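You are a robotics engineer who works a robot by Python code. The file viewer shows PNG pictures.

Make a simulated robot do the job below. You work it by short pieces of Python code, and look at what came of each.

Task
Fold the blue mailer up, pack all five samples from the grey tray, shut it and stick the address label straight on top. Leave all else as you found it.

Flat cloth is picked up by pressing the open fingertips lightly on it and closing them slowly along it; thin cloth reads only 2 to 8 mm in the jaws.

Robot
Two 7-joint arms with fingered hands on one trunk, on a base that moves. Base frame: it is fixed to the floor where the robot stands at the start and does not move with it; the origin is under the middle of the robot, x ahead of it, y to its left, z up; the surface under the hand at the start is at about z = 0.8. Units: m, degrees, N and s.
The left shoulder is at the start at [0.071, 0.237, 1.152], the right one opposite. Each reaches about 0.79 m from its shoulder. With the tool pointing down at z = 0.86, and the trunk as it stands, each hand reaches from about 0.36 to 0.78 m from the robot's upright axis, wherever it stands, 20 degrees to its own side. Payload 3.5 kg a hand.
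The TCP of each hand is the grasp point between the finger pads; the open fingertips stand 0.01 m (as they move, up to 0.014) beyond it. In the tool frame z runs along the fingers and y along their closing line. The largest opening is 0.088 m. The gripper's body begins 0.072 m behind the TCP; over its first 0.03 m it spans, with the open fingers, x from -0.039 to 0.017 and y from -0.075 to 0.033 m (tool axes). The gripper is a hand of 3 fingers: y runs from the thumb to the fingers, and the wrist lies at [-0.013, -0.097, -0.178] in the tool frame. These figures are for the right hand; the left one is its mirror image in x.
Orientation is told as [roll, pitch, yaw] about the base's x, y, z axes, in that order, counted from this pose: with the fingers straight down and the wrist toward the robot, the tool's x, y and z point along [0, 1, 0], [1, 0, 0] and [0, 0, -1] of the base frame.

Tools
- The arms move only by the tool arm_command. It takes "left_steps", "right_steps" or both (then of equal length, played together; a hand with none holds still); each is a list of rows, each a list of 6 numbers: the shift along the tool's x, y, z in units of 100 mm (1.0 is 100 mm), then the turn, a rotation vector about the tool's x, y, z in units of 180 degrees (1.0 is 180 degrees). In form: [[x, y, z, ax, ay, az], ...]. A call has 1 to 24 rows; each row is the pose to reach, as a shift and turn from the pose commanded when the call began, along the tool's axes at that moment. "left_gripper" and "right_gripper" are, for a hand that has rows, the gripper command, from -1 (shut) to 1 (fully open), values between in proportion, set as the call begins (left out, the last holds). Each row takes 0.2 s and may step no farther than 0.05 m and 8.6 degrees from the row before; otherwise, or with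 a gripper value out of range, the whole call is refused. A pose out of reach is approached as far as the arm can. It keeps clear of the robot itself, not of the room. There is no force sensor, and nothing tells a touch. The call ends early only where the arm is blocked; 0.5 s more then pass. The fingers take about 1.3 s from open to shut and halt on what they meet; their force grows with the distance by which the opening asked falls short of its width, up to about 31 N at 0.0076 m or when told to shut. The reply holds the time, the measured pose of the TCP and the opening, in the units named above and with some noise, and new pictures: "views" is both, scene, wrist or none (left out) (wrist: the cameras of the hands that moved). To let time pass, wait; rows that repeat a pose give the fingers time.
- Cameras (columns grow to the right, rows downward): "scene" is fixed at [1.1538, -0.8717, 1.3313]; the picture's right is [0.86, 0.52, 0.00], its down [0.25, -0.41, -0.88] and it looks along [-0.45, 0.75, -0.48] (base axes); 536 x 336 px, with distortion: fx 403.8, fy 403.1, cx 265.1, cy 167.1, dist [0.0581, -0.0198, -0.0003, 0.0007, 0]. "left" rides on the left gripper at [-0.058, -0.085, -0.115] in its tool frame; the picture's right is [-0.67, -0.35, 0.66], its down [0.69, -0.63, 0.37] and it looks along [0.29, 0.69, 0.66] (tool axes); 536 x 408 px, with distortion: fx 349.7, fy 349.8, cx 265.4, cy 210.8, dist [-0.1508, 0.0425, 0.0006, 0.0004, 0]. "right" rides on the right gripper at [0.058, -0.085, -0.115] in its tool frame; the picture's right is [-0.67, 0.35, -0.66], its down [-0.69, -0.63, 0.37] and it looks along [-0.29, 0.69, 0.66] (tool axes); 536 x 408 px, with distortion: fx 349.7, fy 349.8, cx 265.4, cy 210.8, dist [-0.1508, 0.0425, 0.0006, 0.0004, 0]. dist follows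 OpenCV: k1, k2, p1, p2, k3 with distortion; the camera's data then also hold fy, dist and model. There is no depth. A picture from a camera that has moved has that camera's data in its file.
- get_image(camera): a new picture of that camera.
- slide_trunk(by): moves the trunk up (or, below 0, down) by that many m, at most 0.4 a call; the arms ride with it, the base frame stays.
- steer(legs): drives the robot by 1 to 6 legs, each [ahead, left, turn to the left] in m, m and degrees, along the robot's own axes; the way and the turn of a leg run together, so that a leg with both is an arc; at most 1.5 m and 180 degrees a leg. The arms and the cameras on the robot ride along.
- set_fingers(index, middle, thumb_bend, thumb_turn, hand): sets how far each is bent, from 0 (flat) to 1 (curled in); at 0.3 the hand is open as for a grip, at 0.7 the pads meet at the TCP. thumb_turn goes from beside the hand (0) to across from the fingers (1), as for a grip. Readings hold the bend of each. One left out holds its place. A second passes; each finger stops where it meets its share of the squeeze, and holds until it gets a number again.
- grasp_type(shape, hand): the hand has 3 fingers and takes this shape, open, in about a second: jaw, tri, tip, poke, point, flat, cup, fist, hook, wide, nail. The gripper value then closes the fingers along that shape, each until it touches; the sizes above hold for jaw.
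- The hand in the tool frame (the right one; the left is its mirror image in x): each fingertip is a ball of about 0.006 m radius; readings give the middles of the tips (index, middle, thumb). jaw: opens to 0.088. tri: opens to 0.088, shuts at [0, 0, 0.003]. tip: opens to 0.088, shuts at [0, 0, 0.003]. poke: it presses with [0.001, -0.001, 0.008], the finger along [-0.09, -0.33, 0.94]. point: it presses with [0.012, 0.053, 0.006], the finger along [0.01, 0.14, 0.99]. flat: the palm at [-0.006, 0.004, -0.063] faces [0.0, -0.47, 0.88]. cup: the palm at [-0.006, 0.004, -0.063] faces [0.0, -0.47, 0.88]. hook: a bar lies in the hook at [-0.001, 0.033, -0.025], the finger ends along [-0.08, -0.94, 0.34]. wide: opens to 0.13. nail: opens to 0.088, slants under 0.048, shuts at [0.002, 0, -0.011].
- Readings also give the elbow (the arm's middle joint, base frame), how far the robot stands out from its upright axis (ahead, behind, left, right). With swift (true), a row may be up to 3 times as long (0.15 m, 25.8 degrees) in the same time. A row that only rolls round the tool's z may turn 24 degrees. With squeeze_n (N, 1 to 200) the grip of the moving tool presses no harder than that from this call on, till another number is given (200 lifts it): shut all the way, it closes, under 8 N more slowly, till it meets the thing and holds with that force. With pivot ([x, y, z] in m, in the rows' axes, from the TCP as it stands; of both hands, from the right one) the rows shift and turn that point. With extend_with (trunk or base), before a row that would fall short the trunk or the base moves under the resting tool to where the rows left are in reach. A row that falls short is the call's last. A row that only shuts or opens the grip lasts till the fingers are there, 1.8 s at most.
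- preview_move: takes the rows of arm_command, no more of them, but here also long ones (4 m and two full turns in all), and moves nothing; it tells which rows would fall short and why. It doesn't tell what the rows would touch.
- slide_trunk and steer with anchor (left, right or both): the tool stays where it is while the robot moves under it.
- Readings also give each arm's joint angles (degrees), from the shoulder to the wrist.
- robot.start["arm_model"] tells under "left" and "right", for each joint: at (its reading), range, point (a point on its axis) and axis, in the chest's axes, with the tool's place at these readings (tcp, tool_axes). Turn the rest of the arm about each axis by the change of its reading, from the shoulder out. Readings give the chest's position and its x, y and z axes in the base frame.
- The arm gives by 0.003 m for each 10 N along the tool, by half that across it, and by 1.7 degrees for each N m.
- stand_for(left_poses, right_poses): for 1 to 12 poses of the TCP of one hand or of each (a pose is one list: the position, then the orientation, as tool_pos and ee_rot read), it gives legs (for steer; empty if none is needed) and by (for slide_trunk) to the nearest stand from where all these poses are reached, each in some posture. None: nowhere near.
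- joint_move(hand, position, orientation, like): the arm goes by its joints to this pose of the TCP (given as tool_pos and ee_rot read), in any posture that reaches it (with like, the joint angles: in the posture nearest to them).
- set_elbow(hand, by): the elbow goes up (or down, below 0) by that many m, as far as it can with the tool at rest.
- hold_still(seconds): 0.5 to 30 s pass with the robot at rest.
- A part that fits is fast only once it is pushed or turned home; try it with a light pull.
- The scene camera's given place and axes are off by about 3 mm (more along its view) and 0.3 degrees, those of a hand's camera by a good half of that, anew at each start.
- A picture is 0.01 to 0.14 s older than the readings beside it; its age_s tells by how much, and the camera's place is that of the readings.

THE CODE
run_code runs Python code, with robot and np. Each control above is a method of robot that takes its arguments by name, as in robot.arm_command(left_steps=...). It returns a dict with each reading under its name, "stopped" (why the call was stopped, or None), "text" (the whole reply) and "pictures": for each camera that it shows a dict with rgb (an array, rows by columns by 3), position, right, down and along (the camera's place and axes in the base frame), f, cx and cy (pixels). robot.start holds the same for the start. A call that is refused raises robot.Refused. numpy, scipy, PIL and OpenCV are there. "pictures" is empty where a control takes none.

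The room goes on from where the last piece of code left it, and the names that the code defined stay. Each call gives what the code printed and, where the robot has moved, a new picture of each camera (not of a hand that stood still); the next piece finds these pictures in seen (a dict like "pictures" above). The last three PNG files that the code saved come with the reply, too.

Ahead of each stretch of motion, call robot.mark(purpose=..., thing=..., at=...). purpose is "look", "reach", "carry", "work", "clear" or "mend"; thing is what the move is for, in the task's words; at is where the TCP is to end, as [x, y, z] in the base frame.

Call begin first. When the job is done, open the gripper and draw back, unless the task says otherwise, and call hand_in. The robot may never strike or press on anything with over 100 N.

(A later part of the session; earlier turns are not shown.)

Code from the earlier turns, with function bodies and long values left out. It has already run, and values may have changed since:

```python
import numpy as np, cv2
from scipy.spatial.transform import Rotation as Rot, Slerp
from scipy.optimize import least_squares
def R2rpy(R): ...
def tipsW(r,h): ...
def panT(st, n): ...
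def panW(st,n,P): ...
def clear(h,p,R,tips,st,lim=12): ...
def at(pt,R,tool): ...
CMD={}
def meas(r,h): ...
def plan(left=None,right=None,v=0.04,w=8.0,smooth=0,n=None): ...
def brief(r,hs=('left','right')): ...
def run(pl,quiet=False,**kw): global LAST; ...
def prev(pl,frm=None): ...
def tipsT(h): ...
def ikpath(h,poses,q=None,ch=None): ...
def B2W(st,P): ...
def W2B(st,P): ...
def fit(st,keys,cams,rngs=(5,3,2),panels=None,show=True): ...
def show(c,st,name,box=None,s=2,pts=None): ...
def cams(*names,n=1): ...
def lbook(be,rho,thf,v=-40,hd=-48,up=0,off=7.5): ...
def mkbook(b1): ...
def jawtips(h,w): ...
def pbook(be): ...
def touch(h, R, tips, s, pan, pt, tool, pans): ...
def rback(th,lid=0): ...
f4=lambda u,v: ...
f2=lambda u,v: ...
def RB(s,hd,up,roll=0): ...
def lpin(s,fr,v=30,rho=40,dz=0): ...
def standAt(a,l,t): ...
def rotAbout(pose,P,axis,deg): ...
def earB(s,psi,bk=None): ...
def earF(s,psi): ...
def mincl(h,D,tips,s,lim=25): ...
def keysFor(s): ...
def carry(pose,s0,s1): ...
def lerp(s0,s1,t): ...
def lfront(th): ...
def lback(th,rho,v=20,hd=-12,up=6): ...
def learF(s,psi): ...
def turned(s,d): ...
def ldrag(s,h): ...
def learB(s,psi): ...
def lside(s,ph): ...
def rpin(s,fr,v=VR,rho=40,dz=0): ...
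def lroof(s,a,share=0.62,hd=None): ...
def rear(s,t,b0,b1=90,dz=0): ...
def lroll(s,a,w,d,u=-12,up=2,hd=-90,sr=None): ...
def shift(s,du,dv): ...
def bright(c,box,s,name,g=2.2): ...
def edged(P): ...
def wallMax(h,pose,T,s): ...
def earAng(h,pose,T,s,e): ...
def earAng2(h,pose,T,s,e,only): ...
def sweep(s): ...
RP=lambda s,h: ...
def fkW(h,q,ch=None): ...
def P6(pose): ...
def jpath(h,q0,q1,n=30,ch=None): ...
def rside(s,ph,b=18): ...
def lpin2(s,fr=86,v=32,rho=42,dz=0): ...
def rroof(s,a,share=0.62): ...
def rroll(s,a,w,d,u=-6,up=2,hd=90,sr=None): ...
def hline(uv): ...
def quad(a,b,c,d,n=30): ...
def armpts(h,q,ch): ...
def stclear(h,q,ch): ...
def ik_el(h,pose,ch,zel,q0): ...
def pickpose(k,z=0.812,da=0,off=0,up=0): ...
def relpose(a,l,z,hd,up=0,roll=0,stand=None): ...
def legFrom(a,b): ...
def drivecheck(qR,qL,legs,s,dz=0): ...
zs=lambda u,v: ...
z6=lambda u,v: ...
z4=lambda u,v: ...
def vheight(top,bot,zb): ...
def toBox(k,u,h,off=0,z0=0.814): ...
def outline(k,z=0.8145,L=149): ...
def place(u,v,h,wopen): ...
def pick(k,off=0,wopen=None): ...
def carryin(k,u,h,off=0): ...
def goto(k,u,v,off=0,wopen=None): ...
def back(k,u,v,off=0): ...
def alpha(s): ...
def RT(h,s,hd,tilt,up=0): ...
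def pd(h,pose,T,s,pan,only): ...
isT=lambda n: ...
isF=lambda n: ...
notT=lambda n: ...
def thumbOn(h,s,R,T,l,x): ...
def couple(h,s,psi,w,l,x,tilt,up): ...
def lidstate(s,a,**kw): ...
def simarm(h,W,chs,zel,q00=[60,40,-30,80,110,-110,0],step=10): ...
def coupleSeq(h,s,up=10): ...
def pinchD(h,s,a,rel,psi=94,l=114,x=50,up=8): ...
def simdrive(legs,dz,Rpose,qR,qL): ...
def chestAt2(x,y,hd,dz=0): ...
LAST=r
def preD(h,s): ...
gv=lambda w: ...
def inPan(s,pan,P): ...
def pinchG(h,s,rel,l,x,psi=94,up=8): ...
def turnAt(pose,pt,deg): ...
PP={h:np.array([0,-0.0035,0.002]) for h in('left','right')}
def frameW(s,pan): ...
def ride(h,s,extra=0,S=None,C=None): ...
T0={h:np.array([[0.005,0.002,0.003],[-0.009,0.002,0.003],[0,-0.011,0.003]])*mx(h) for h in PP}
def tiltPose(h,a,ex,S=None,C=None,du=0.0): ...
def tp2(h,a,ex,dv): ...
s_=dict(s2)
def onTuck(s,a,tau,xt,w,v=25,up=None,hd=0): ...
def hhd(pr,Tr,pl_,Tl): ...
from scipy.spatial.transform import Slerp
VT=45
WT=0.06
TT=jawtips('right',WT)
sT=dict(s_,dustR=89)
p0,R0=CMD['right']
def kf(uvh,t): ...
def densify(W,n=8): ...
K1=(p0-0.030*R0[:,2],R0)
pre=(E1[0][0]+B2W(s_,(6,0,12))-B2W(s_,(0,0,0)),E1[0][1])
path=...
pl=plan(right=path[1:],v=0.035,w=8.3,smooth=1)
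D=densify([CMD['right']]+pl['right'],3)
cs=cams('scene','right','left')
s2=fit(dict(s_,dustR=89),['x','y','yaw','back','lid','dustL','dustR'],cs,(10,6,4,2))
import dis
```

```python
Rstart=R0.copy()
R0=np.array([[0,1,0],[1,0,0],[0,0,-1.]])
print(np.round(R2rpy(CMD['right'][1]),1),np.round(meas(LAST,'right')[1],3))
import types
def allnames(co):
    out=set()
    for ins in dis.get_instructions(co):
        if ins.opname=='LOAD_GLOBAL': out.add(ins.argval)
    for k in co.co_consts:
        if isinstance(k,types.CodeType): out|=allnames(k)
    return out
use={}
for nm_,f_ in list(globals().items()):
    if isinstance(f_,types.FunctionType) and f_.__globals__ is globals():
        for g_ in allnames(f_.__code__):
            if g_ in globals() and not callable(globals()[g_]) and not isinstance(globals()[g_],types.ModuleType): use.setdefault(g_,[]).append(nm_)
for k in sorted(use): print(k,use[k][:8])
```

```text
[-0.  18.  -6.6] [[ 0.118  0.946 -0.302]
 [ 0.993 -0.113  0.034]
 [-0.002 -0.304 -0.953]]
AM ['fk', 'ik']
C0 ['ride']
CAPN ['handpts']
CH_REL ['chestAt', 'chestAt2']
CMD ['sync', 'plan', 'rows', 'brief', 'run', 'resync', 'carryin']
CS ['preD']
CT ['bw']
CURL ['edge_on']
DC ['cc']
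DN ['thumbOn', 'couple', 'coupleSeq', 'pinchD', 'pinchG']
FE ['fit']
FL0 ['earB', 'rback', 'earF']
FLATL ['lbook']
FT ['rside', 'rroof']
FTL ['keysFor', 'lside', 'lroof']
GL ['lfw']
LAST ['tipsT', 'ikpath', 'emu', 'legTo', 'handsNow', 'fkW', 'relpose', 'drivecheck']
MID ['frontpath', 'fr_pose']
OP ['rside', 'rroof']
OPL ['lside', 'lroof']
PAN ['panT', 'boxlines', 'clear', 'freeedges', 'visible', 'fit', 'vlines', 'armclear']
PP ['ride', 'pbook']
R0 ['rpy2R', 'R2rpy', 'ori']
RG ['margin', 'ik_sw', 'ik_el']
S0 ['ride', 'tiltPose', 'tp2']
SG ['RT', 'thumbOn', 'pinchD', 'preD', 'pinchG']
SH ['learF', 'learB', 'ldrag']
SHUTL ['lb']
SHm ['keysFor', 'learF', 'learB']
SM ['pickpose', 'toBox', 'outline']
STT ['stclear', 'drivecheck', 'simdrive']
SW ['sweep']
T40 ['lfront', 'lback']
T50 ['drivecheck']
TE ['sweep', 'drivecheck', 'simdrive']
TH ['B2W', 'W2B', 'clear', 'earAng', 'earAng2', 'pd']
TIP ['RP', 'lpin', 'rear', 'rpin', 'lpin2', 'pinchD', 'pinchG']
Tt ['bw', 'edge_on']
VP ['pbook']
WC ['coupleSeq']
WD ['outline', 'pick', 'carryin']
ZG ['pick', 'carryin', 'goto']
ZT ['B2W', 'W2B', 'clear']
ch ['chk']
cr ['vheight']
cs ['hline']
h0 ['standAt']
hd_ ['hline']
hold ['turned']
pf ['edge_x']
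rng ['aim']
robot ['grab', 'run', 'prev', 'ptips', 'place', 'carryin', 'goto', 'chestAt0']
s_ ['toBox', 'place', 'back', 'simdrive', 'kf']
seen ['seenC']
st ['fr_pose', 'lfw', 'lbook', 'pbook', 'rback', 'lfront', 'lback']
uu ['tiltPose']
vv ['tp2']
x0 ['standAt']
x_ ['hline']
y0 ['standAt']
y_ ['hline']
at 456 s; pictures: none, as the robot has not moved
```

```python
s_=dict(s2); a0=alpha(s_)
OFFR=np.array([0.0005,0.0005,-0.0025])
def tuckPose(s,a,tau,xt,up,v=VT,w=WT):
    pose,s1_,up,T=onTuck(s,a,tau,xt,w,v,up); return (pose[0]+OFFR,pose[1])
E1=[tuckPose(s_,a0+da,tau,50,up) for tau,up,da in((0,-18,0),(20,-17,0.5),(42,-14,1))]
robot.mark(purpose='work',thing='tuck flap of the mailer lid',at=list(E1[-1][0]))
pl=plan(right=E1,v=0.009,w=5)
print(len(pl['right']))
r=run(pl)
cs=cams('scene','right','left')
s2=fit(dict(s_,tuck=40),['x','y','yaw','back','lid','tuck'],cs,(10,6,4,2))
print(alpha(s2), np.round(inPan(s2,'tuck',tipsW(LAST,'right')[2])-[311,0,0],1))
for i,c in enumerate(cs): show(c,s2,'v%d.png'%i,(20,40,300,280) if i==0 else None,3 if i==0 else 2)
```

```text
7
  > right joints allow a turn about the tool's z of: [20.0, -150.0]
right t 457.5 [ 0.4734 -0.3034  0.9989] [-0.2 14.7 -6.9] err mm [-0.6  0.1  2.8] deg 0.7 w 0.0607 q [  50    1  -55   94   71 -133  118]
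{'x': (0.4996, 0.9), 'y': (-0.3518, 0.6), 'yaw': (-12.8, 0.4), 'back': (86.3, 1.3), 'lid': (49.4, 1.8), 'tuck': (36.7, 2.8)} n 95 med 0.78
45.718483387822545 [ 49.5  37.8 -14.6]
at 457 s; pictures: scene, right, v0.png, v1.png, v2.png
```

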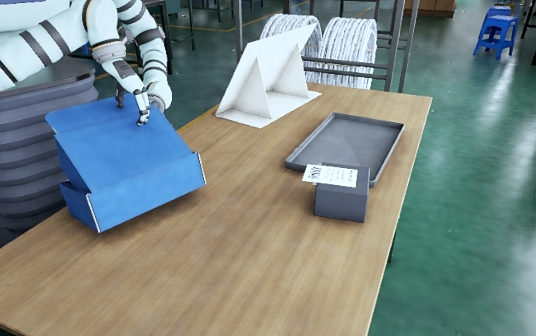

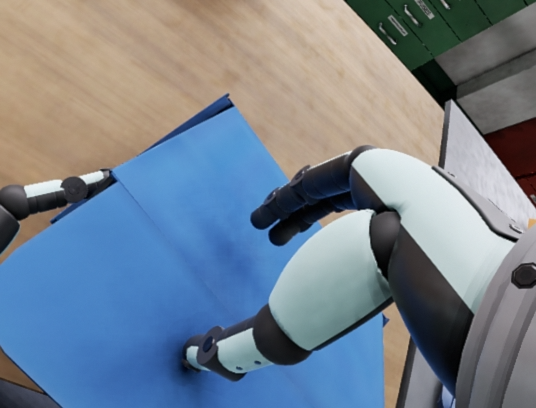

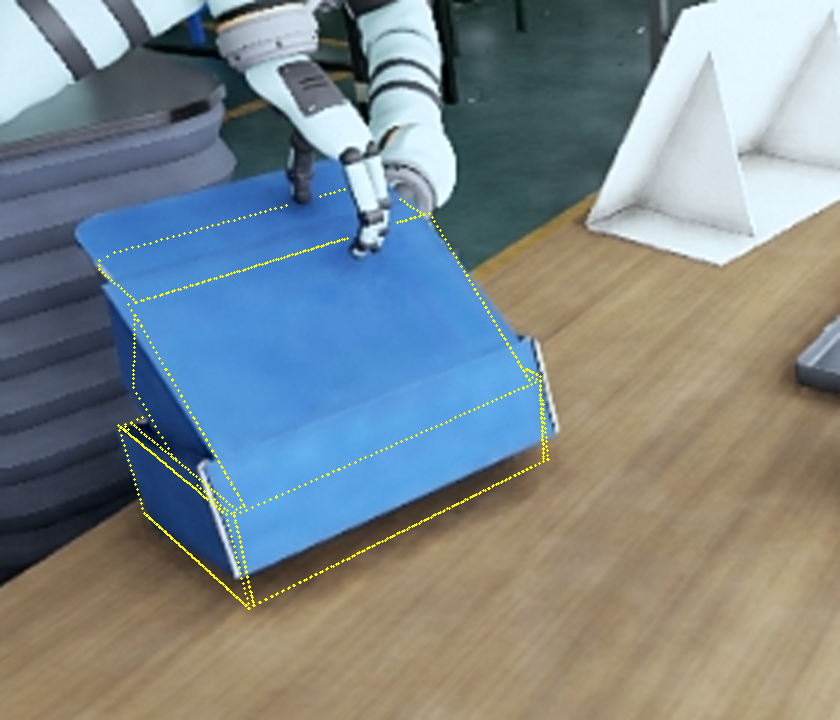

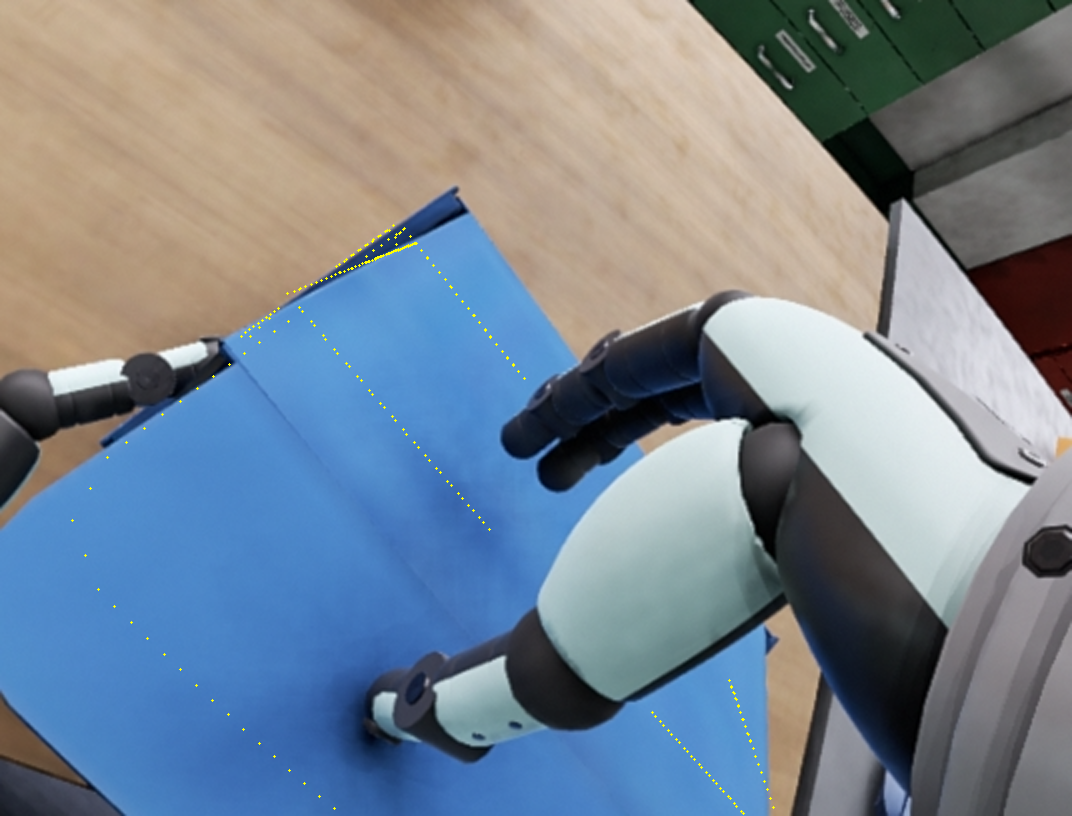

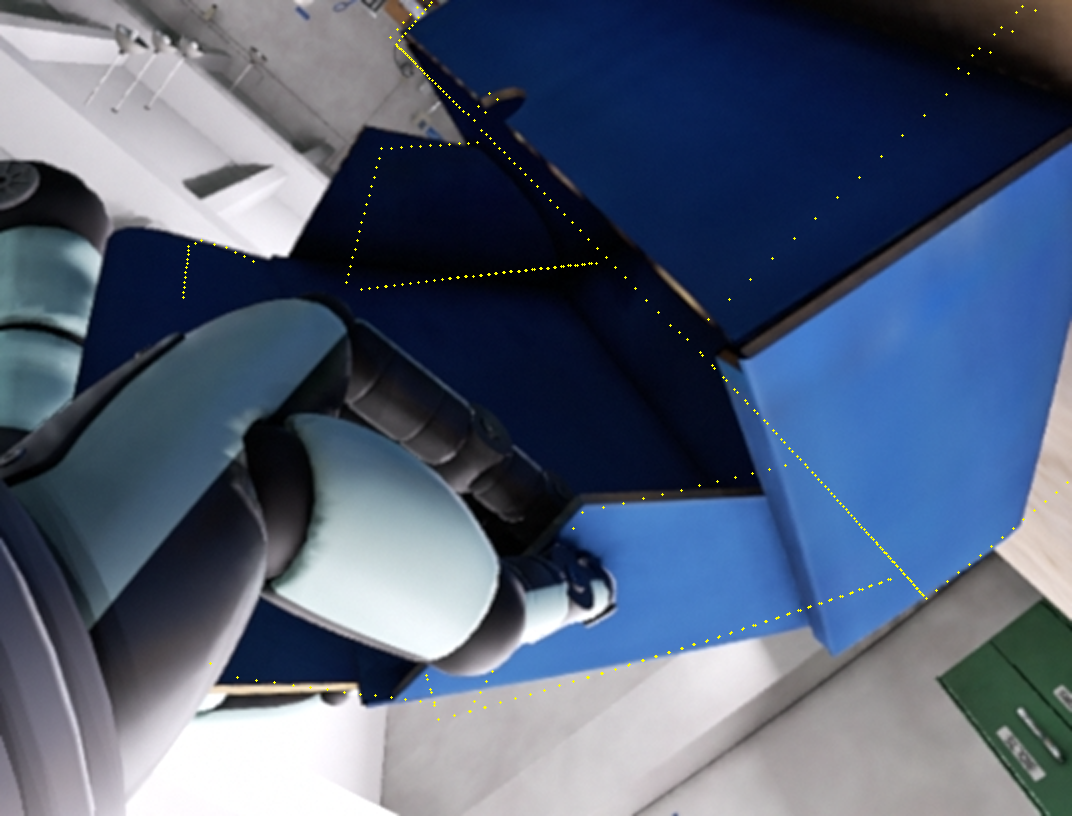

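```python
best=None
for pit in(-7,-10):
  for tk in (2,10):
    sx=dict(s_,x=0.497,y=-0.352,yaw=-12.5,pitch=pit,z=0.079*np.sin(np.radians(-pit)),lid=48,tuck=tk,back=90)
    s7=fit(sx,['x','y','z','yaw','pitch','roll','back','lid','tuck'],cs,(16,10,6,4,2))
for i,c in enumerate(cs): show(c,s7,'v%d.png'%i,(20,40,300,280) if i==0 else None,3 if i==0 else 2)
print([round(edged(p)) for p in B2W(s7,np.array([[-79,125,0],[-79,-125,0]]))])
```

```text
{'x': (0.5197, 0.7), 'y': (-0.3611, 0.7), 'z': (0.0176, 0.5), 'yaw': (-15.7, 0.1), 'pitch': (-14.9, 0.3), 'roll': (0.4, 0.2), 'back': (86.9, 0.7), 'lid': (49.6, 1.0), 'tuck': (5.4, 1.4)} n 173 med 0.25
{'x': (0.5198, 0.8), 'y': (-0.3612, 0.7), 'z': (0.0176, 0.6), 'yaw': (-15.7, 0.2), 'pitch': (-14.9, 0.4), 'roll': (0.4, 0.2), 'back': (87.1, 0.8), 'lid': (49.4, 1.1), 'tuck': (5.6, 1.6)} n 171 med 0.29
{'x': (0.5199, 0.8), 'y': (-0.3612, 0.7), 'z': (0.0176, 0.6), 'yaw': (-15.7, 0.2), 'pitch': (-15.0, 0.4), 'roll': (0.4, 0.2), 'back': (87.0, 0.7), 'lid': (49.7, 1.1), 'tuck': (5.1, 1.6)} n 173 med 0.3
{'x': (0.5197, 0.8), 'y': (-0.3609, 0.7), 'z': (0.0174, 0.6), 'yaw': (-15.7, 0.2), 'pitch': (-14.8, 0.4), 'roll': (0.3, 0.2), 'back': (87.1, 0.7), 'lid': (49.6, 1.0), 'tuck': (5.0, 1.6)} n 173 med 0.27
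[129, 37]
at 457 s; pictures: v0.png, v1.png, v2.png
```

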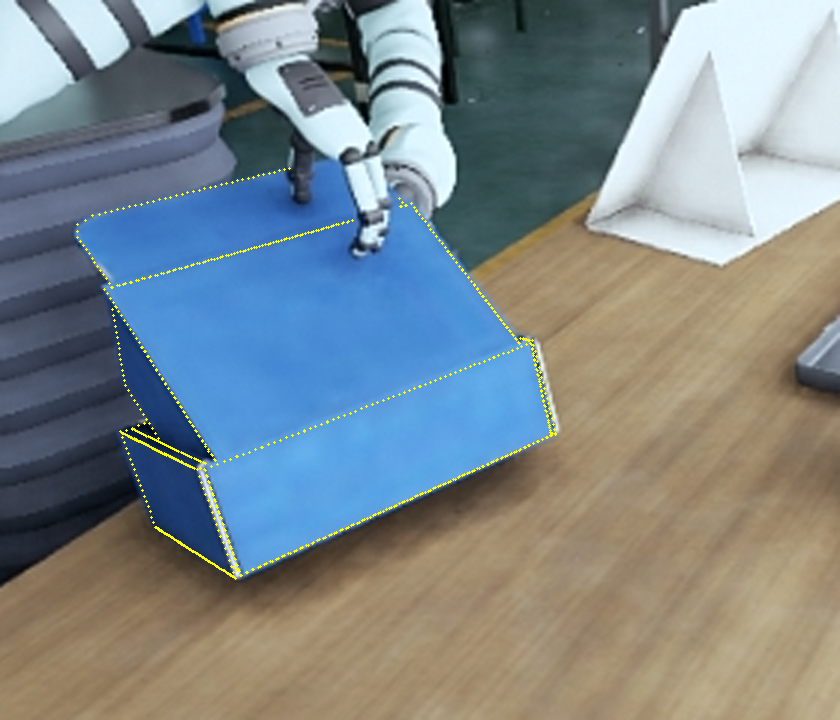

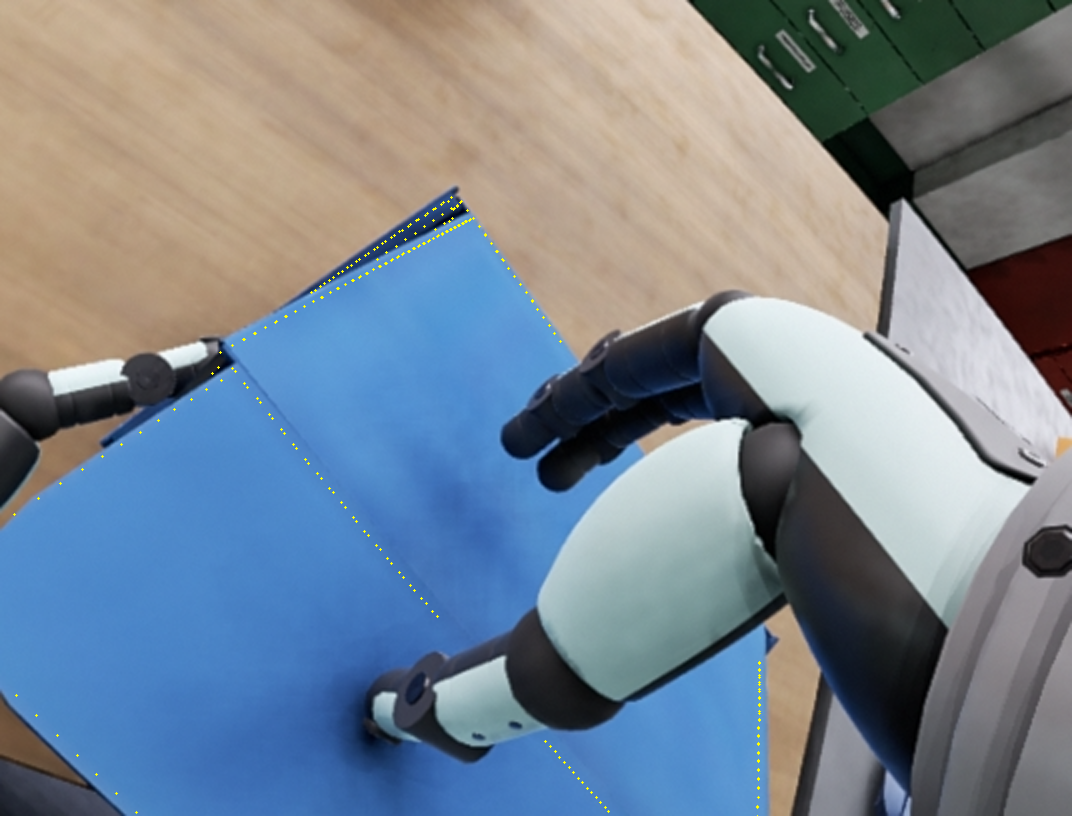

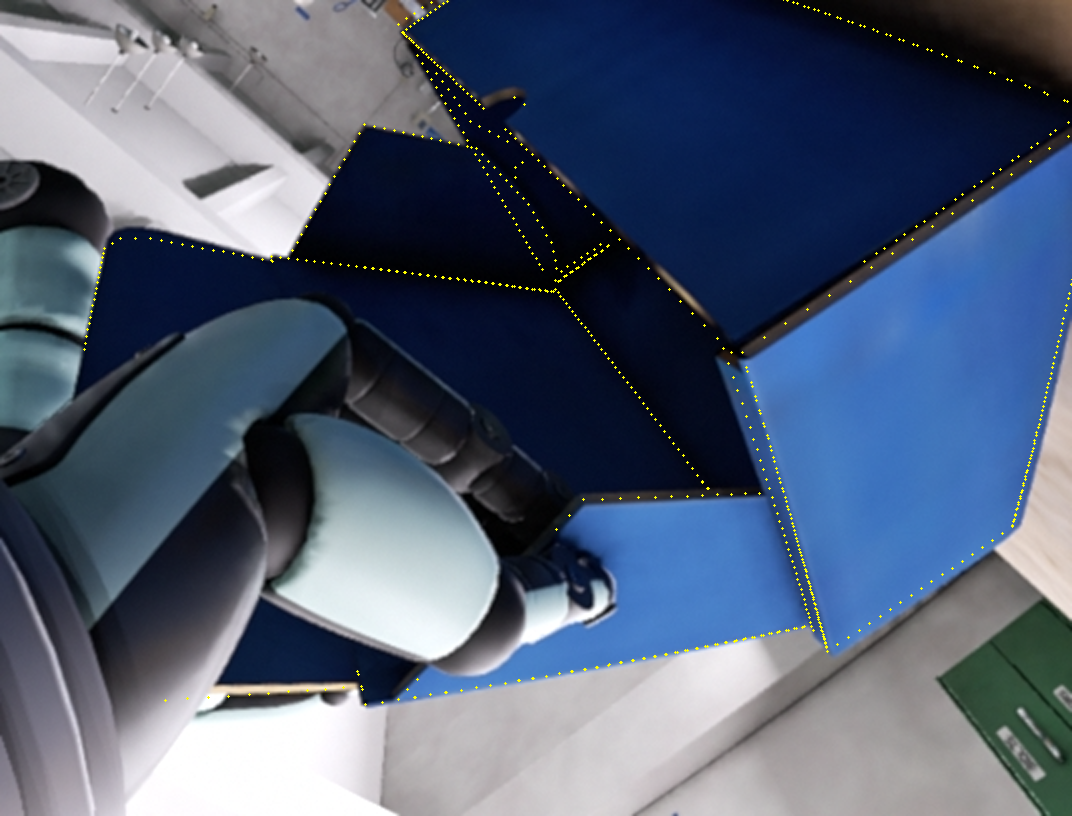

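```python
sTip=dict(s7)
pm,Rm=meas(LAST,'right'); print(np.round(tipsT('right'),4),LAST['right_bend'])
tw=np.array(tipsW(LAST,'right'))
print('thumb on tuck',np.round(inPan(sTip,'tuck',tw[2])-[311,0,0],1),'fingers on lid',np.round(inPan(sTip,'lid',tw[:2])-[155,0,0],1))
pl_,Rl_=meas(LAST,'left'); F=inPan(sTip,'dustL',pl_+Rl_@PP['left']); print('left pinch',np.round([F[0]-155,abs(F[1])-114,F[2]],1),np.round(tipsT('left'),4))
print(np.round(W2B(s_,pl_+Rl_@PP['left']),1))
print({k:(round(x[0],1),x[1]) for k,x in clear('left',pl_,Rl_,T0['left'],sTip,30).items()})
for k in ('FT','FTL','OP','FLATL','CT','Tt','CURL','T40','T50'):
    try: print(k,np.round(globals()[k],4).tolist())
    except Exception as e: print(k,e)
print(robot.start['text'][:1500])
```

```text
[[ 0.0046  0.0351  0.0046]
 [-0.0092  0.0355  0.0026]
 [ 0.0004 -0.0398  0.0015]] [0.43, 0.43, 0.42, 0.98]
thumb on tuck [27.9 38.6 -8.8] fingers on lid [[112.3  53.4 -20.4]
 [110.6  39.9 -23.5]]
left pinch [117.8  43.1  -0.2] [[-0.0046 -0.0006  0.0024]
 [ 0.0094 -0.0014 -0.0005]
 [ 0.0001 -0.0094  0.0021]]
[-31.3 116.2 130.9]
{'lid': (27.0, 'm3'), 'dustL': (-2.3, 'm3')}
FT [-0.002, 0.05, 0.003]
FTL [0.002, 0.05, 0.003]
OP [[0.005, 0.05, 0.003], [-0.009, 0.05, 0.003], [0.0, -0.051, 0.003]]
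FLATL [[-0.0093, 0.078, -0.0165], [0.009, 0.087, -0.013], [-0.034, 0.047, -0.0386]]
CT [-0.0016, 0.0508, 0.0028]
Tt [[1.0, 0.0, 0.0], [0.0, 0.741, -0.671], [0.0, 0.671, 0.741]]
CURL [[0.0051, 0.0502, 0.0012], [-0.0082, 0.0513, 0.0044], [0.0343, 0.0468, -0.0385]]
T40 [[-0.005, 0.026, 0.003], [0.009, 0.026, 0.003], [-0.0, -0.027, 0.003]]
T50 [[0.005, 0.031, 0.003], [-0.009, 0.031, 0.003], [0.0, -0.032, 0.003]]
time: 0.0
left_tool_pos: [0.5244, 0.0913, 1.0057]
left_ee_rot: [0.1, 0.0, 0.0]
left_grip_width: 0.0877
left_shape: jaw
left_bend: [0.3, 0.3, 0.3, 0.97]
left_fingertips: [[-0.0044, 0.0485, 0.002], [0.0093, 0.05, 0.0031], [-0.0002, -0.0504, 0.0012]]
left_joint angles: [66.4, 35.7, -36.3, 111.6, 88.2, -134.7, 110.4]
left_elbow: [0.3355, 0.3408, 1.0468]
right_tool_pos: [0.3895, -0.4023, 1.0969]
right_ee_rot: [0.2, 0.1, -0.1]
right_grip_width: 0.0873
right_shape: jaw
right_bend: [0.3, 0.3, 0.3, 0.97]
right_fingertips: [[0.0049, 0.049, 0.0016], [-0.0095, 0.0502, 0.003], [-0.0002, -0.0504, 0.001]]
right_joint angles: [40.9, 139.2, -36.2, 126.9, 126.7, -41.2, 32.1]
right_elbow: [0.0148, -0.4541, 1.3532]
trunk travel left (down, up): [-0.225, 0.23]
robot x, y, heading: [-0.0007, 0.0022, 0.3]
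stands out: [0.588, 0.23, 0.411, 0.528]
chest position: [0.0151, -0.0005, 1.1485]
chest axes: [[0.9898, 0.0001, -0.1422], [0.0, 1.0, 0.0009], [0.1422, -0.0009, 0.9898]]
at 457 s; pictures: none, as the robot has not moved
```

```python
robot.mark(purpose='mend',thing='tuck flap of the mailer lid',at=list(CMD['right'][0]))
r=robot.set_fingers(index=0.1,middle=0.1,thumb_bend=0.2,hand='right'); LAST=r
print(r['stopped'],r['right_bend'],np.round(tipsT('right'),4).tolist(),r['right_tool_pos'])
cs=cams('scene','right','left')
s7=fit(sTip,['x','y','z','yaw','pitch','roll','back','lid','tuck'],cs,(16,10,6,4,2))
tw=np.array(tipsW(LAST,'right'))
print('thumb on tuck',np.round(inPan(s7,'tuck',tw[2])-[311,0,0],1),'fingers on lid',np.round(inPan(s7,'lid',tw[:2])-[155,0,0],1))
for i,c in enumerate(cs): show(c,s7,'v%d.png'%i,(20,40,300,280) if i==0 else None,3 if i==0 else 2)
```

```text
None [0.1, 0.1, 0.2, 1.0] [[0.0084, 0.0715, -0.0109], [-0.0102, 0.0761, -0.0061], [-0.0036, -0.06, -0.0027]] [0.4726, -0.3033, 0.9984]
{'x': (0.5213, 0.7), 'y': (-0.3634, 0.8), 'z': (0.0215, 0.7), 'yaw': (-16.9, 0.2), 'pitch': (-17.4, 0.4), 'roll': (0.1, 0.2), 'back': (87.8, 1.1), 'lid': (48.3, 1.5), 'tuck': (-0.1, 2.1)} n 176 med 0.33
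thumb on tuck [43.6 30.4 -6.7] fingers on lid [[ 76.6  64.6 -41.5]
 [ 68.2  46.8 -39.3]]
at 459 s; pictures: scene, right, v0.png, v1.png, v2.png
```

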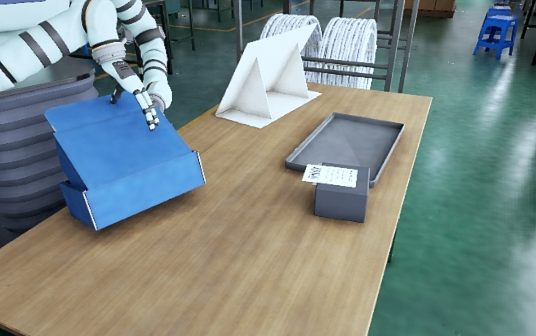

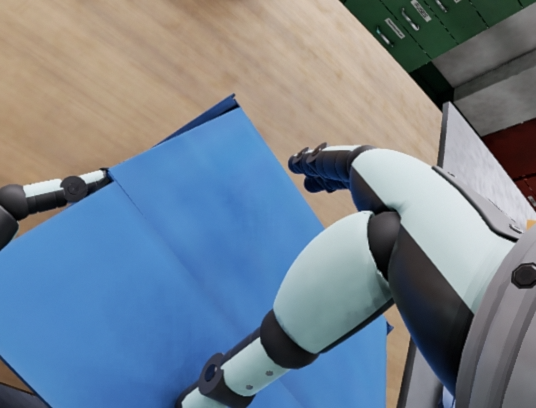

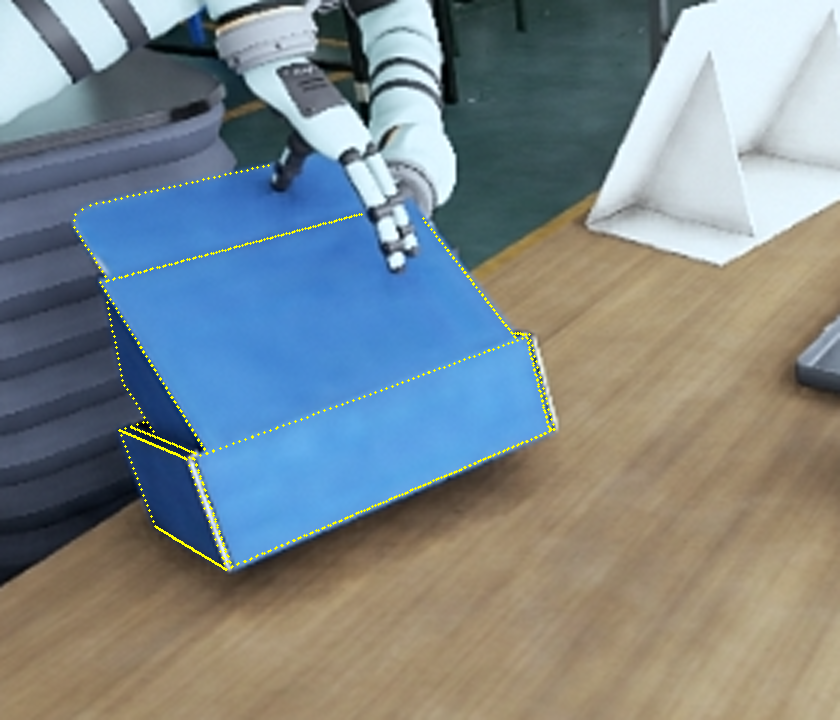

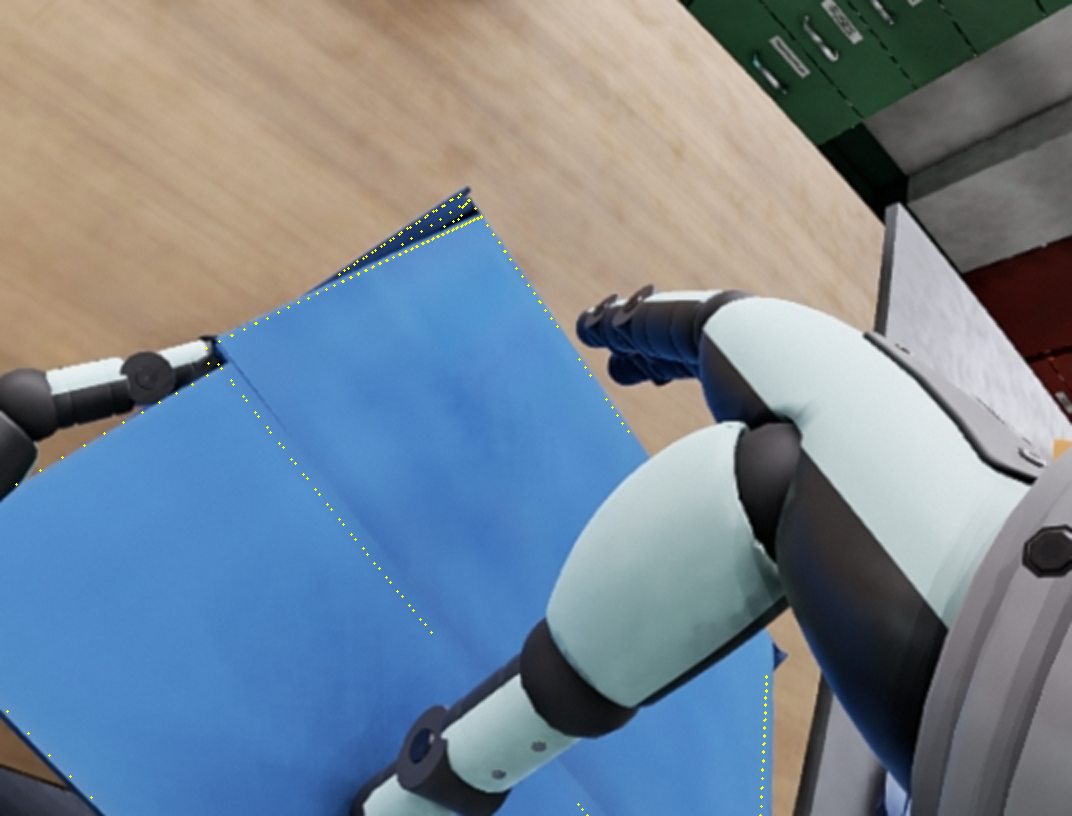

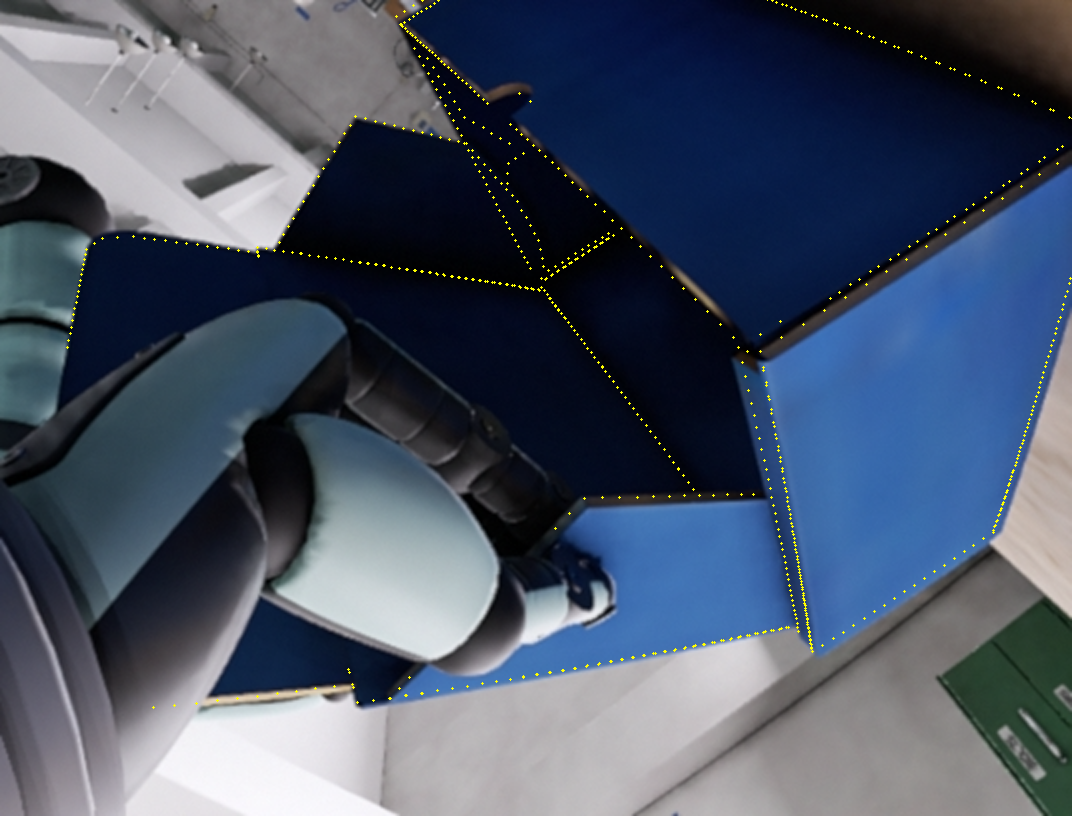

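```python
TW=np.array([[0.0084,0.0715,-0.0109],[-0.0102,0.0761,-0.0061],[-0.0036,-0.060,-0.0027]])
sTip=dict(s7,tuck=2.0)
pl_,Rl_=meas(LAST,'left'); PIN=pl_+Rl_@PP['left']
FP=inPan(sTip,'lid',PIN); print('pinch in lid frame',np.round(FP,1))
def flatState(yaw,back=89.):
    def f(z): 
        s=dict(s_,x=z[0],y=z[1],yaw=yaw,back=back,lid=z[2]); return (panW(s,'lid',FP)-PIN)*1000
    z=least_squares(f,[0.507,-0.353,42.],x_scale=[.01,.01,1]).x
    return dict(s_,x=z[0],y=z[1],yaw=yaw,back=back,lid=z[2])
sF=flatState(-8.0); print({k:round(sF[k],4) for k in('x','y','yaw','back','lid')},alpha(sF))
oA,RA=frameW(sTip,'lid'); oB,RB_=frameW(sF,'lid')
slL=Slerp([0,1],Rot.from_matrix([RA,RB_]))
def lidFrame(t):
    R=slL(t).as_matrix(); return PIN-R@FP/1000,R
# tuck plane in the lid frame
def tuckDist(Fl,tau):
    s=dict(sF,tuck=tau); Rl,tl=panT(s,'lid'); Rt,tt=panT(s,'tuck'); return ((Rl@Fl+tl)-tt)@Rt
pm,Rm=meas(LAST,'right')
ph=RA.T@(pm-oA)*1000; Rh=RA.T@Rm     # hand in the lid frame
def rotv(p,R,c,deg):
    E=Rot.from_euler('y',deg,degrees=True).as_matrix(); return c+E@(p-c),E@R
from scipy.optimize import brentq
th=ph+Rh@TW[2]*1000
dg=brentq(lambda d:max((rotv(ph,Rh,th,d)[0]+TW[:2]@rotv(ph,Rh,th,d)[1].T*1000)[:,2])+7.5,-5,35)
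ph1,Rh1=rotv(ph,Rh,th,dg); fm=ph1+Rh1@TW[1]*1000; print('rock',dg,'tips on lid',np.round(ph1+TW@Rh1.T*1000-[155,0,0],1))
def rock(t,tau,press=0):
    d=brentq(lambda d:tuckDist(rotv(ph1,Rh1,fm,d)[0]+rotv(ph1,Rh1,fm,d)[1]@TW[2]*1000,tau)[2]+7.5,-45,10)
    p,R=rotv(ph1,Rh1,fm,d); xt=tuckDist(p+R@TW[2]*1000,tau)[0]-311
    o,RL=lidFrame(t); p=p+np.array([0,0,press])
    return (o+RL@p/1000+OFFR,RL@R),xt
RK=[]
for t,tau,pr in((0,2,0),(0.2,8,1.5),(0.45,18,2),(0.72,30,2),(1,44,2),(1,58,2),(1,72,1.5)):
    pose,xt=rock(t,tau,pr); RK.append(pose); print(t,tau,round(xt),np.round(pose[0],4),np.round(R2rpy(pose[1]),1),np.round(pose[0]+pose[1]@TW[2],4), {k:(round(x[0],1),x[1]) for k,x in clear('right',pose[0]-OFFR,pose[1],TW,dict(sF,tuck=tau),12).items()} if t==1 else '')
for q,e in ikpath('right',RK): print(np.round(q),round(e,4))
```

```text
pinch in lid frame [272.6 114.3  43.1]
{'x': np.float64(0.5034), 'y': np.float64(-0.3519), 'yaw': -8.0, 'back': 89.0, 'lid': np.float64(43.9769)} 42.976912368583726
rock 13.588220743810986 tips on lid [[ 71.9  64.6 -11.6]
 [ 64.3  46.8  -7.5]
 [199.6  30.4  -6.8]]
0 2 43 [ 0.4676 -0.3011  0.9828] [ 2.3 27.  -6. ] [ 0.4152 -0.2993  1.0123] 
0.2 8 43 [ 0.4714 -0.3019  0.9794] [ 2.5 29.2 -4.2] [ 0.4201 -0.3019  1.0109] 
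0.45 18 43 [ 0.4759 -0.3029  0.9752] [ 2.7 31.1 -1.8] [ 0.4258 -0.305   1.0084] 
0.72 30 44 [ 0.4802 -0.3037  0.97  ] [ 3.1 32.7  0.8] [ 0.4311 -0.3081  1.0045] 
1 44 47 [ 0.4833 -0.3042  0.9631] [ 3.6 33.2  3.5] [ 0.4348 -0.3109  0.998 ] {'lid': (-2.0, 'm3'), 'tuck': (-2.2, 't2')}
1 58 53 [ 0.4798 -0.3037  0.9557] [ 2.2 27.1  2.8] [ 0.4278 -0.3099  0.9853] {'lid': (-2.0, 'm3'), 'tuck': (-1.9, 't2')}
1 72 63 [ 0.4768 -0.3032  0.946 ] [ 0.7 19.4  2.2] [ 0.4212 -0.309   0.9684] {'lid': (-1.6, 'i3'), 'tuck': (-1.3, 't2')}
[  50.   -0.  -51.   86.   79. -130.  112.] 0.0002
[  51.   -1.  -50.   83.   80. -128.  108.] 0.0
[  51.   -1.  -50.   79.   81. -126.  103.] 0.0
[  52.   -2.  -49.   76.   81. -124.   98.] 0.0
[  52.   -2.  -49.   74.   80. -121.   93.] 0.0
[  49.   -1.  -52.   80.   73. -119.   94.] 0.0
[  46.    1.  -56.   86.   63. -116.   96.] 0.0
at 459 s; pictures: none, as the robot has not moved
```

```python
robot.mark(purpose='mend',thing='tuck flap of the mailer lid',at=list(RK[4][0]))
pl=plan(right=RK[:5],v=0.005,w=4)
print(len(pl['right']))
r=run(pl)
print(r['right_bend'],np.round(tipsT('right'),4).tolist())
cs=cams('scene','right','left')
sx=dict(sF,tuck=40,pitch=-2,z=0.003)
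s7=fit(sx,['x','y','z','yaw','pitch','roll','back','lid','tuck'],cs,(16,10,6,4,2))
tw=np.array(tipsW(LAST,'right'))
print('thumb on tuck',np.round(inPan(s7,'tuck',tw[2])-[311,0,0],1),'fingers on lid',np.round(inPan(s7,'lid',tw[:2])-[155,0,0],1))
for i,c in enumerate(cs): show(c,s7,'v%d.png'%i,(20,40,300,280) if i==0 else None,3 if i==0 else 2)
```

```text
10
  > right joints allow a turn about the tool's z of: [50.0, -100.0]
right t 461.2 [ 0.4842 -0.3051  0.9673] [ 3.8 33.4  3.4] err mm [ 0.9 -0.9  4.2] deg 0.3 w 0.112 q [  56    1  -54   75   85 -118   96]
[0.1, 0.1, 0.06, 1.0] [[0.0084, 0.0715, -0.0109], [-0.0102, 0.0772, -0.005], [-0.0056, -0.0539, -0.0014]]
{'x': (0.5016, 1.0), 'y': (-0.3409, 0.9), 'z': (0.0096, 0.9), 'yaw': (-14.7, 0.2), 'pitch': (-0.7, 0.7), 'roll': (5.6, 0.2), 'back': (88.0, 1.3), 'lid': (56.0, 1.6), 'tuck': (5.2, 2.1)} n 151 med 0.24
thumb on tuck [25.9 29.2 -4.8] fingers on lid [[62.6 69.9 -8.2]
 [53.1 52.1 -5.9]]
at 461 s; pictures: scene, right, v0.png, v1.png, v2.png
```

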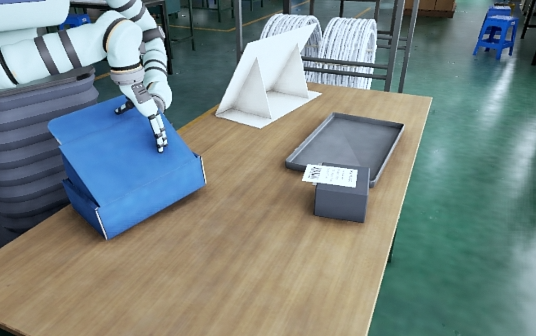

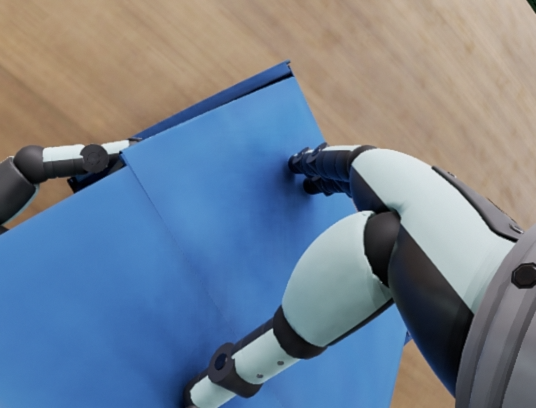

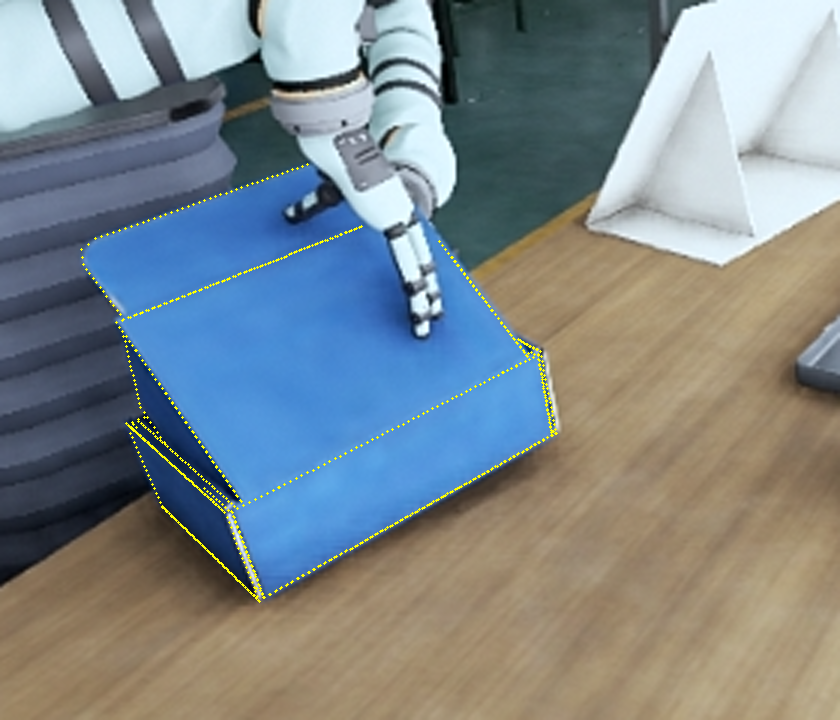

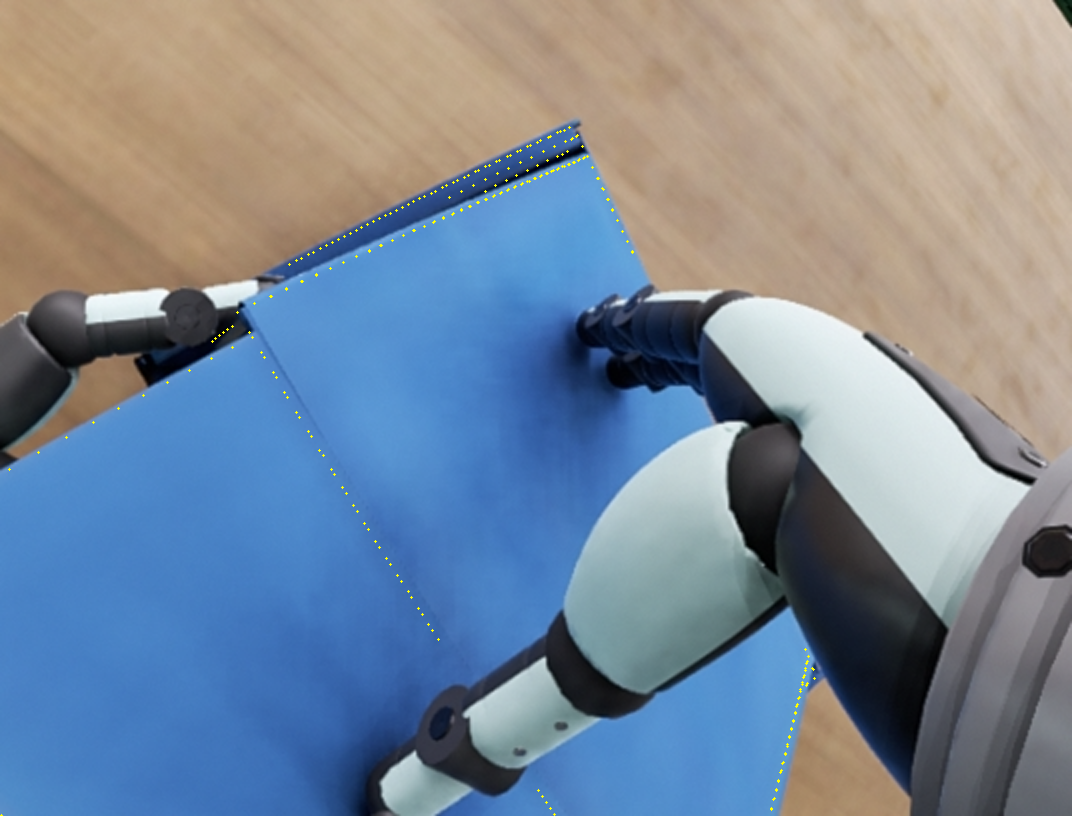

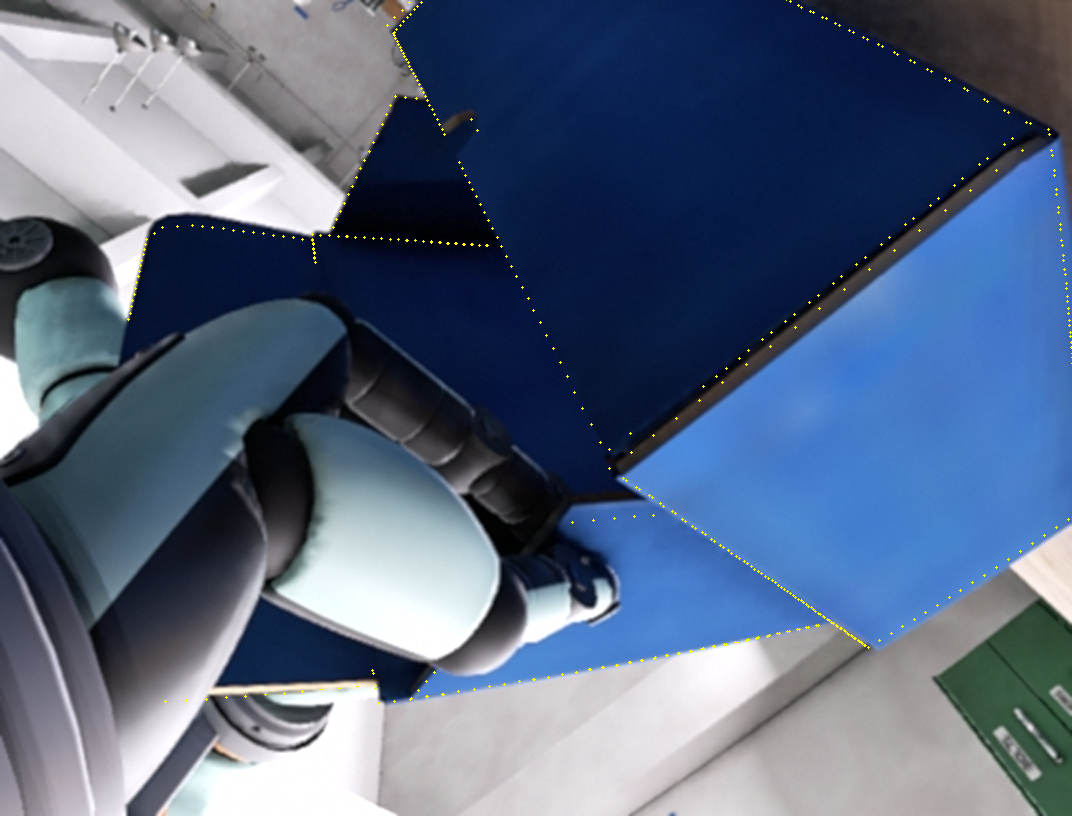

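```python
print(LAST['left_tool_pos'],LAST['left_ee_rot'],np.round(tipsT('left'),4).tolist())
pl_,Rl_=meas(LAST,'left'); PIN=pl_+Rl_@PP['left']; FP=inPan(s7,'lid',PIN); print('pinch in lid frame',np.round(FP,1))
sRoll=dict(s7)
sF=flatState(-14.0); print({k:round(sF[k],4) for k in('x','y','yaw','back','lid')},[round(edged(p)) for p in B2W(sF,np.array([[-79,125,0],[-79,-125,0]]))])
TWD=np.array([[0.007,0.073,-0.010],[-0.010,0.074,-0.009],[-0.002,-0.072,-0.010]])
def span(s,tau,T,xt,v,press=0,hd=0,gap=0):
    s=dict(s,tuck=tau); th=panW(s,'tuck',(311+xt,v,-7.5-gap))
    f=lambda up:max(inPan(s,'lid',at(th,RB(s,hd,up),T[2])[0]+T[:2]@RB(s,hd,up).T)[:,2])+7.5+gap-press
    up=brentq(f,-60,30); return at(th,RB(s,hd,up),T[2]),up,s
hov,up,s=span(sF,0,TWD,52,98,gap=14); print(up,np.round(hov[0],4),np.round(R2rpy(hov[1]),1),np.round(CMD['right'][0],4))
for tau in (0,25,50,72):
    pose,up,s=span(sF,tau,TWD,52,98); q,e=ikpath('right',[pose])[0]
    print(tau,round(up,1),np.round(inPan(s,'lid',pose[0]+TWD@pose[1].T)[:2]-[155,0,0]).tolist(),np.round(q),round(e,4),hhd(pose,TWD,(pl_,Rl_),T0['left']),round(pd('left',(pl_,Rl_),T0['left'],s,'tuck',lambda n:True)[0]))
```

```text
[0.4857, -0.2381, 0.9311] [86.9, 0.5, -104.5] [[-0.0056, -0.002, 0.0024], [0.0099, -0.0001, 0.0003], [-0.0012, -0.0107, 0.0021]]
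pinch in lid frame [271.7 110.2  43. ]
{'x': np.float64(0.493), 'y': np.float64(-0.3499), 'yaw': -14.0, 'back': 89.0, 'lid': np.float64(45.4188)} [97, 12]
-45.188747851249516 [ 0.5111 -0.2513  0.9833] [ -0.   45.2 -14. ] [ 0.4833 -0.3042  0.9631]
0 -45.2 [[63.0, 107.0, -8.0], [62.0, 90.0, -8.0]] [  70.  -13.  -53.   40.   94. -113.   98.] 0.0001 (61, 'i3', 't2') 42
25 -36.3 [[63.0, 107.0, -8.0], [62.0, 90.0, -8.0]] [  64.  -10.  -55.   55.   84. -114.  107.] 0.0001 (58, 't2', 'palm2') 42
50 -28.3 [[57.0, 107.0, -8.0], [55.0, 90.0, -8.0]] [  60.   -9.  -58.   62.   75. -112.  110.] 0.0 (36, 't2', 'palm2') 26
72 -23.2 [[45.0, 107.0, -8.0], [44.0, 90.0, -8.0]] [  58.   -9.  -60.   63.   67. -109.  110.] 0.0001 (22, 't2', 'm1') 7
at 461 s; pictures: none, as the robot has not moved
```

```python
hov,up,s=span(sF,0,TWD,50,98,gap=19)
o_,RL_=frameW(sRoll,'lid'); nL=-RL_[:,2]
c0=CMD['right']; slx=Slerp([0,1],Rot.from_matrix([c0[1],hov[1]]))
way=[(c0[0]+0.012*nL,slx(0.12).as_matrix()),(c0[0]+0.027*nL+np.array([0.003,0.008,0]),slx(0.35).as_matrix()),hov]
robot.mark(purpose='mend',thing='tuck flap of the mailer lid',at=list(hov[0]))
pl=plan(right=way,v=0.012,w=5)
TNOW=tipsT('right')
print(len(pl['right']),[ {k:round(x[0]) for k,x in clear('right',*p,TNOW,dict(sF,tuck=2),15).items()} for p in pl['right']])
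r=run(pl)
r=robot.grasp_type(shape='wide',hand='right'); LAST=r
print(r['right_grip_width'],r['right_bend'],np.round(tipsT('right'),4).tolist())
cs=cams('scene','right','left')
sx=dict(sF,tuck=2,pitch=-1,z=0.003,roll=1)
s7=fit(sx,['x','y','z','yaw','pitch','roll','back','lid','tuck'],cs,(16,10,6,4,2))
tw=np.array(tipsW(LAST,'right'))
print('thumb on tuck',np.round(inPan(s7,'tuck',tw[2])-[311,0,0],1),'fingers on lid',np.round(inPan(s7,'lid',tw[:2])-[155,0,0],1))
for i,c in enumerate(cs): show(c,s7,'v%d.png'%i,(20,40,300,280) if i==0 else None,3 if i==0 else 2)
print(LAST['left_tool_pos'],LAST['right_tool_pos'])
```

```text
8 [{'lid': 7, 'tuck': -7}, {'tuck': -7}, {'tuck': 3}, {'tuck': 4}, {'tuck': 6}, {'tuck': 8}, {'tuck': 10}, {'tuck': 11}]
  > right joints allow a turn about the tool's z of: [0.0, -70.0]
right t 463.1 [ 0.5157 -0.2528  0.9878] [ -0.4  45.2 -14.2] err mm [-0.3 -0.3  2.5] deg 0.3 w 0.1079 q [  76  -12  -57   36  100 -110   96]
0.1279 [0.13, 0.14, 0.0, 1.0] [[0.0051, 0.0706, -0.0117], [-0.0094, 0.0727, -0.0105], [-0.0009, -0.0701, -0.012]]
{'x': (0.4968, 0.7), 'y': (-0.3545, 0.4), 'z': (0.0039, 0.8), 'yaw': (-15.5, 0.2), 'pitch': (-4.3, 0.5), 'roll': (0.3, 0.2), 'back': (87.6, 1.1), 'lid': (46.3, 1.5), 'tuck': (-4.8, 1.9)} n 202 med 0.54
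thumb on tuck [ 45.8 102.2 -30.2] fingers on lid [[ 58.7 110.2 -25.3]
 [ 56.5  95.7 -24.4]]
[0.4863, -0.2388, 0.9355] [0.5157, -0.2529, 0.9877]
at 464 s; pictures: scene, right, v0.png, v1.png, v2.png
```

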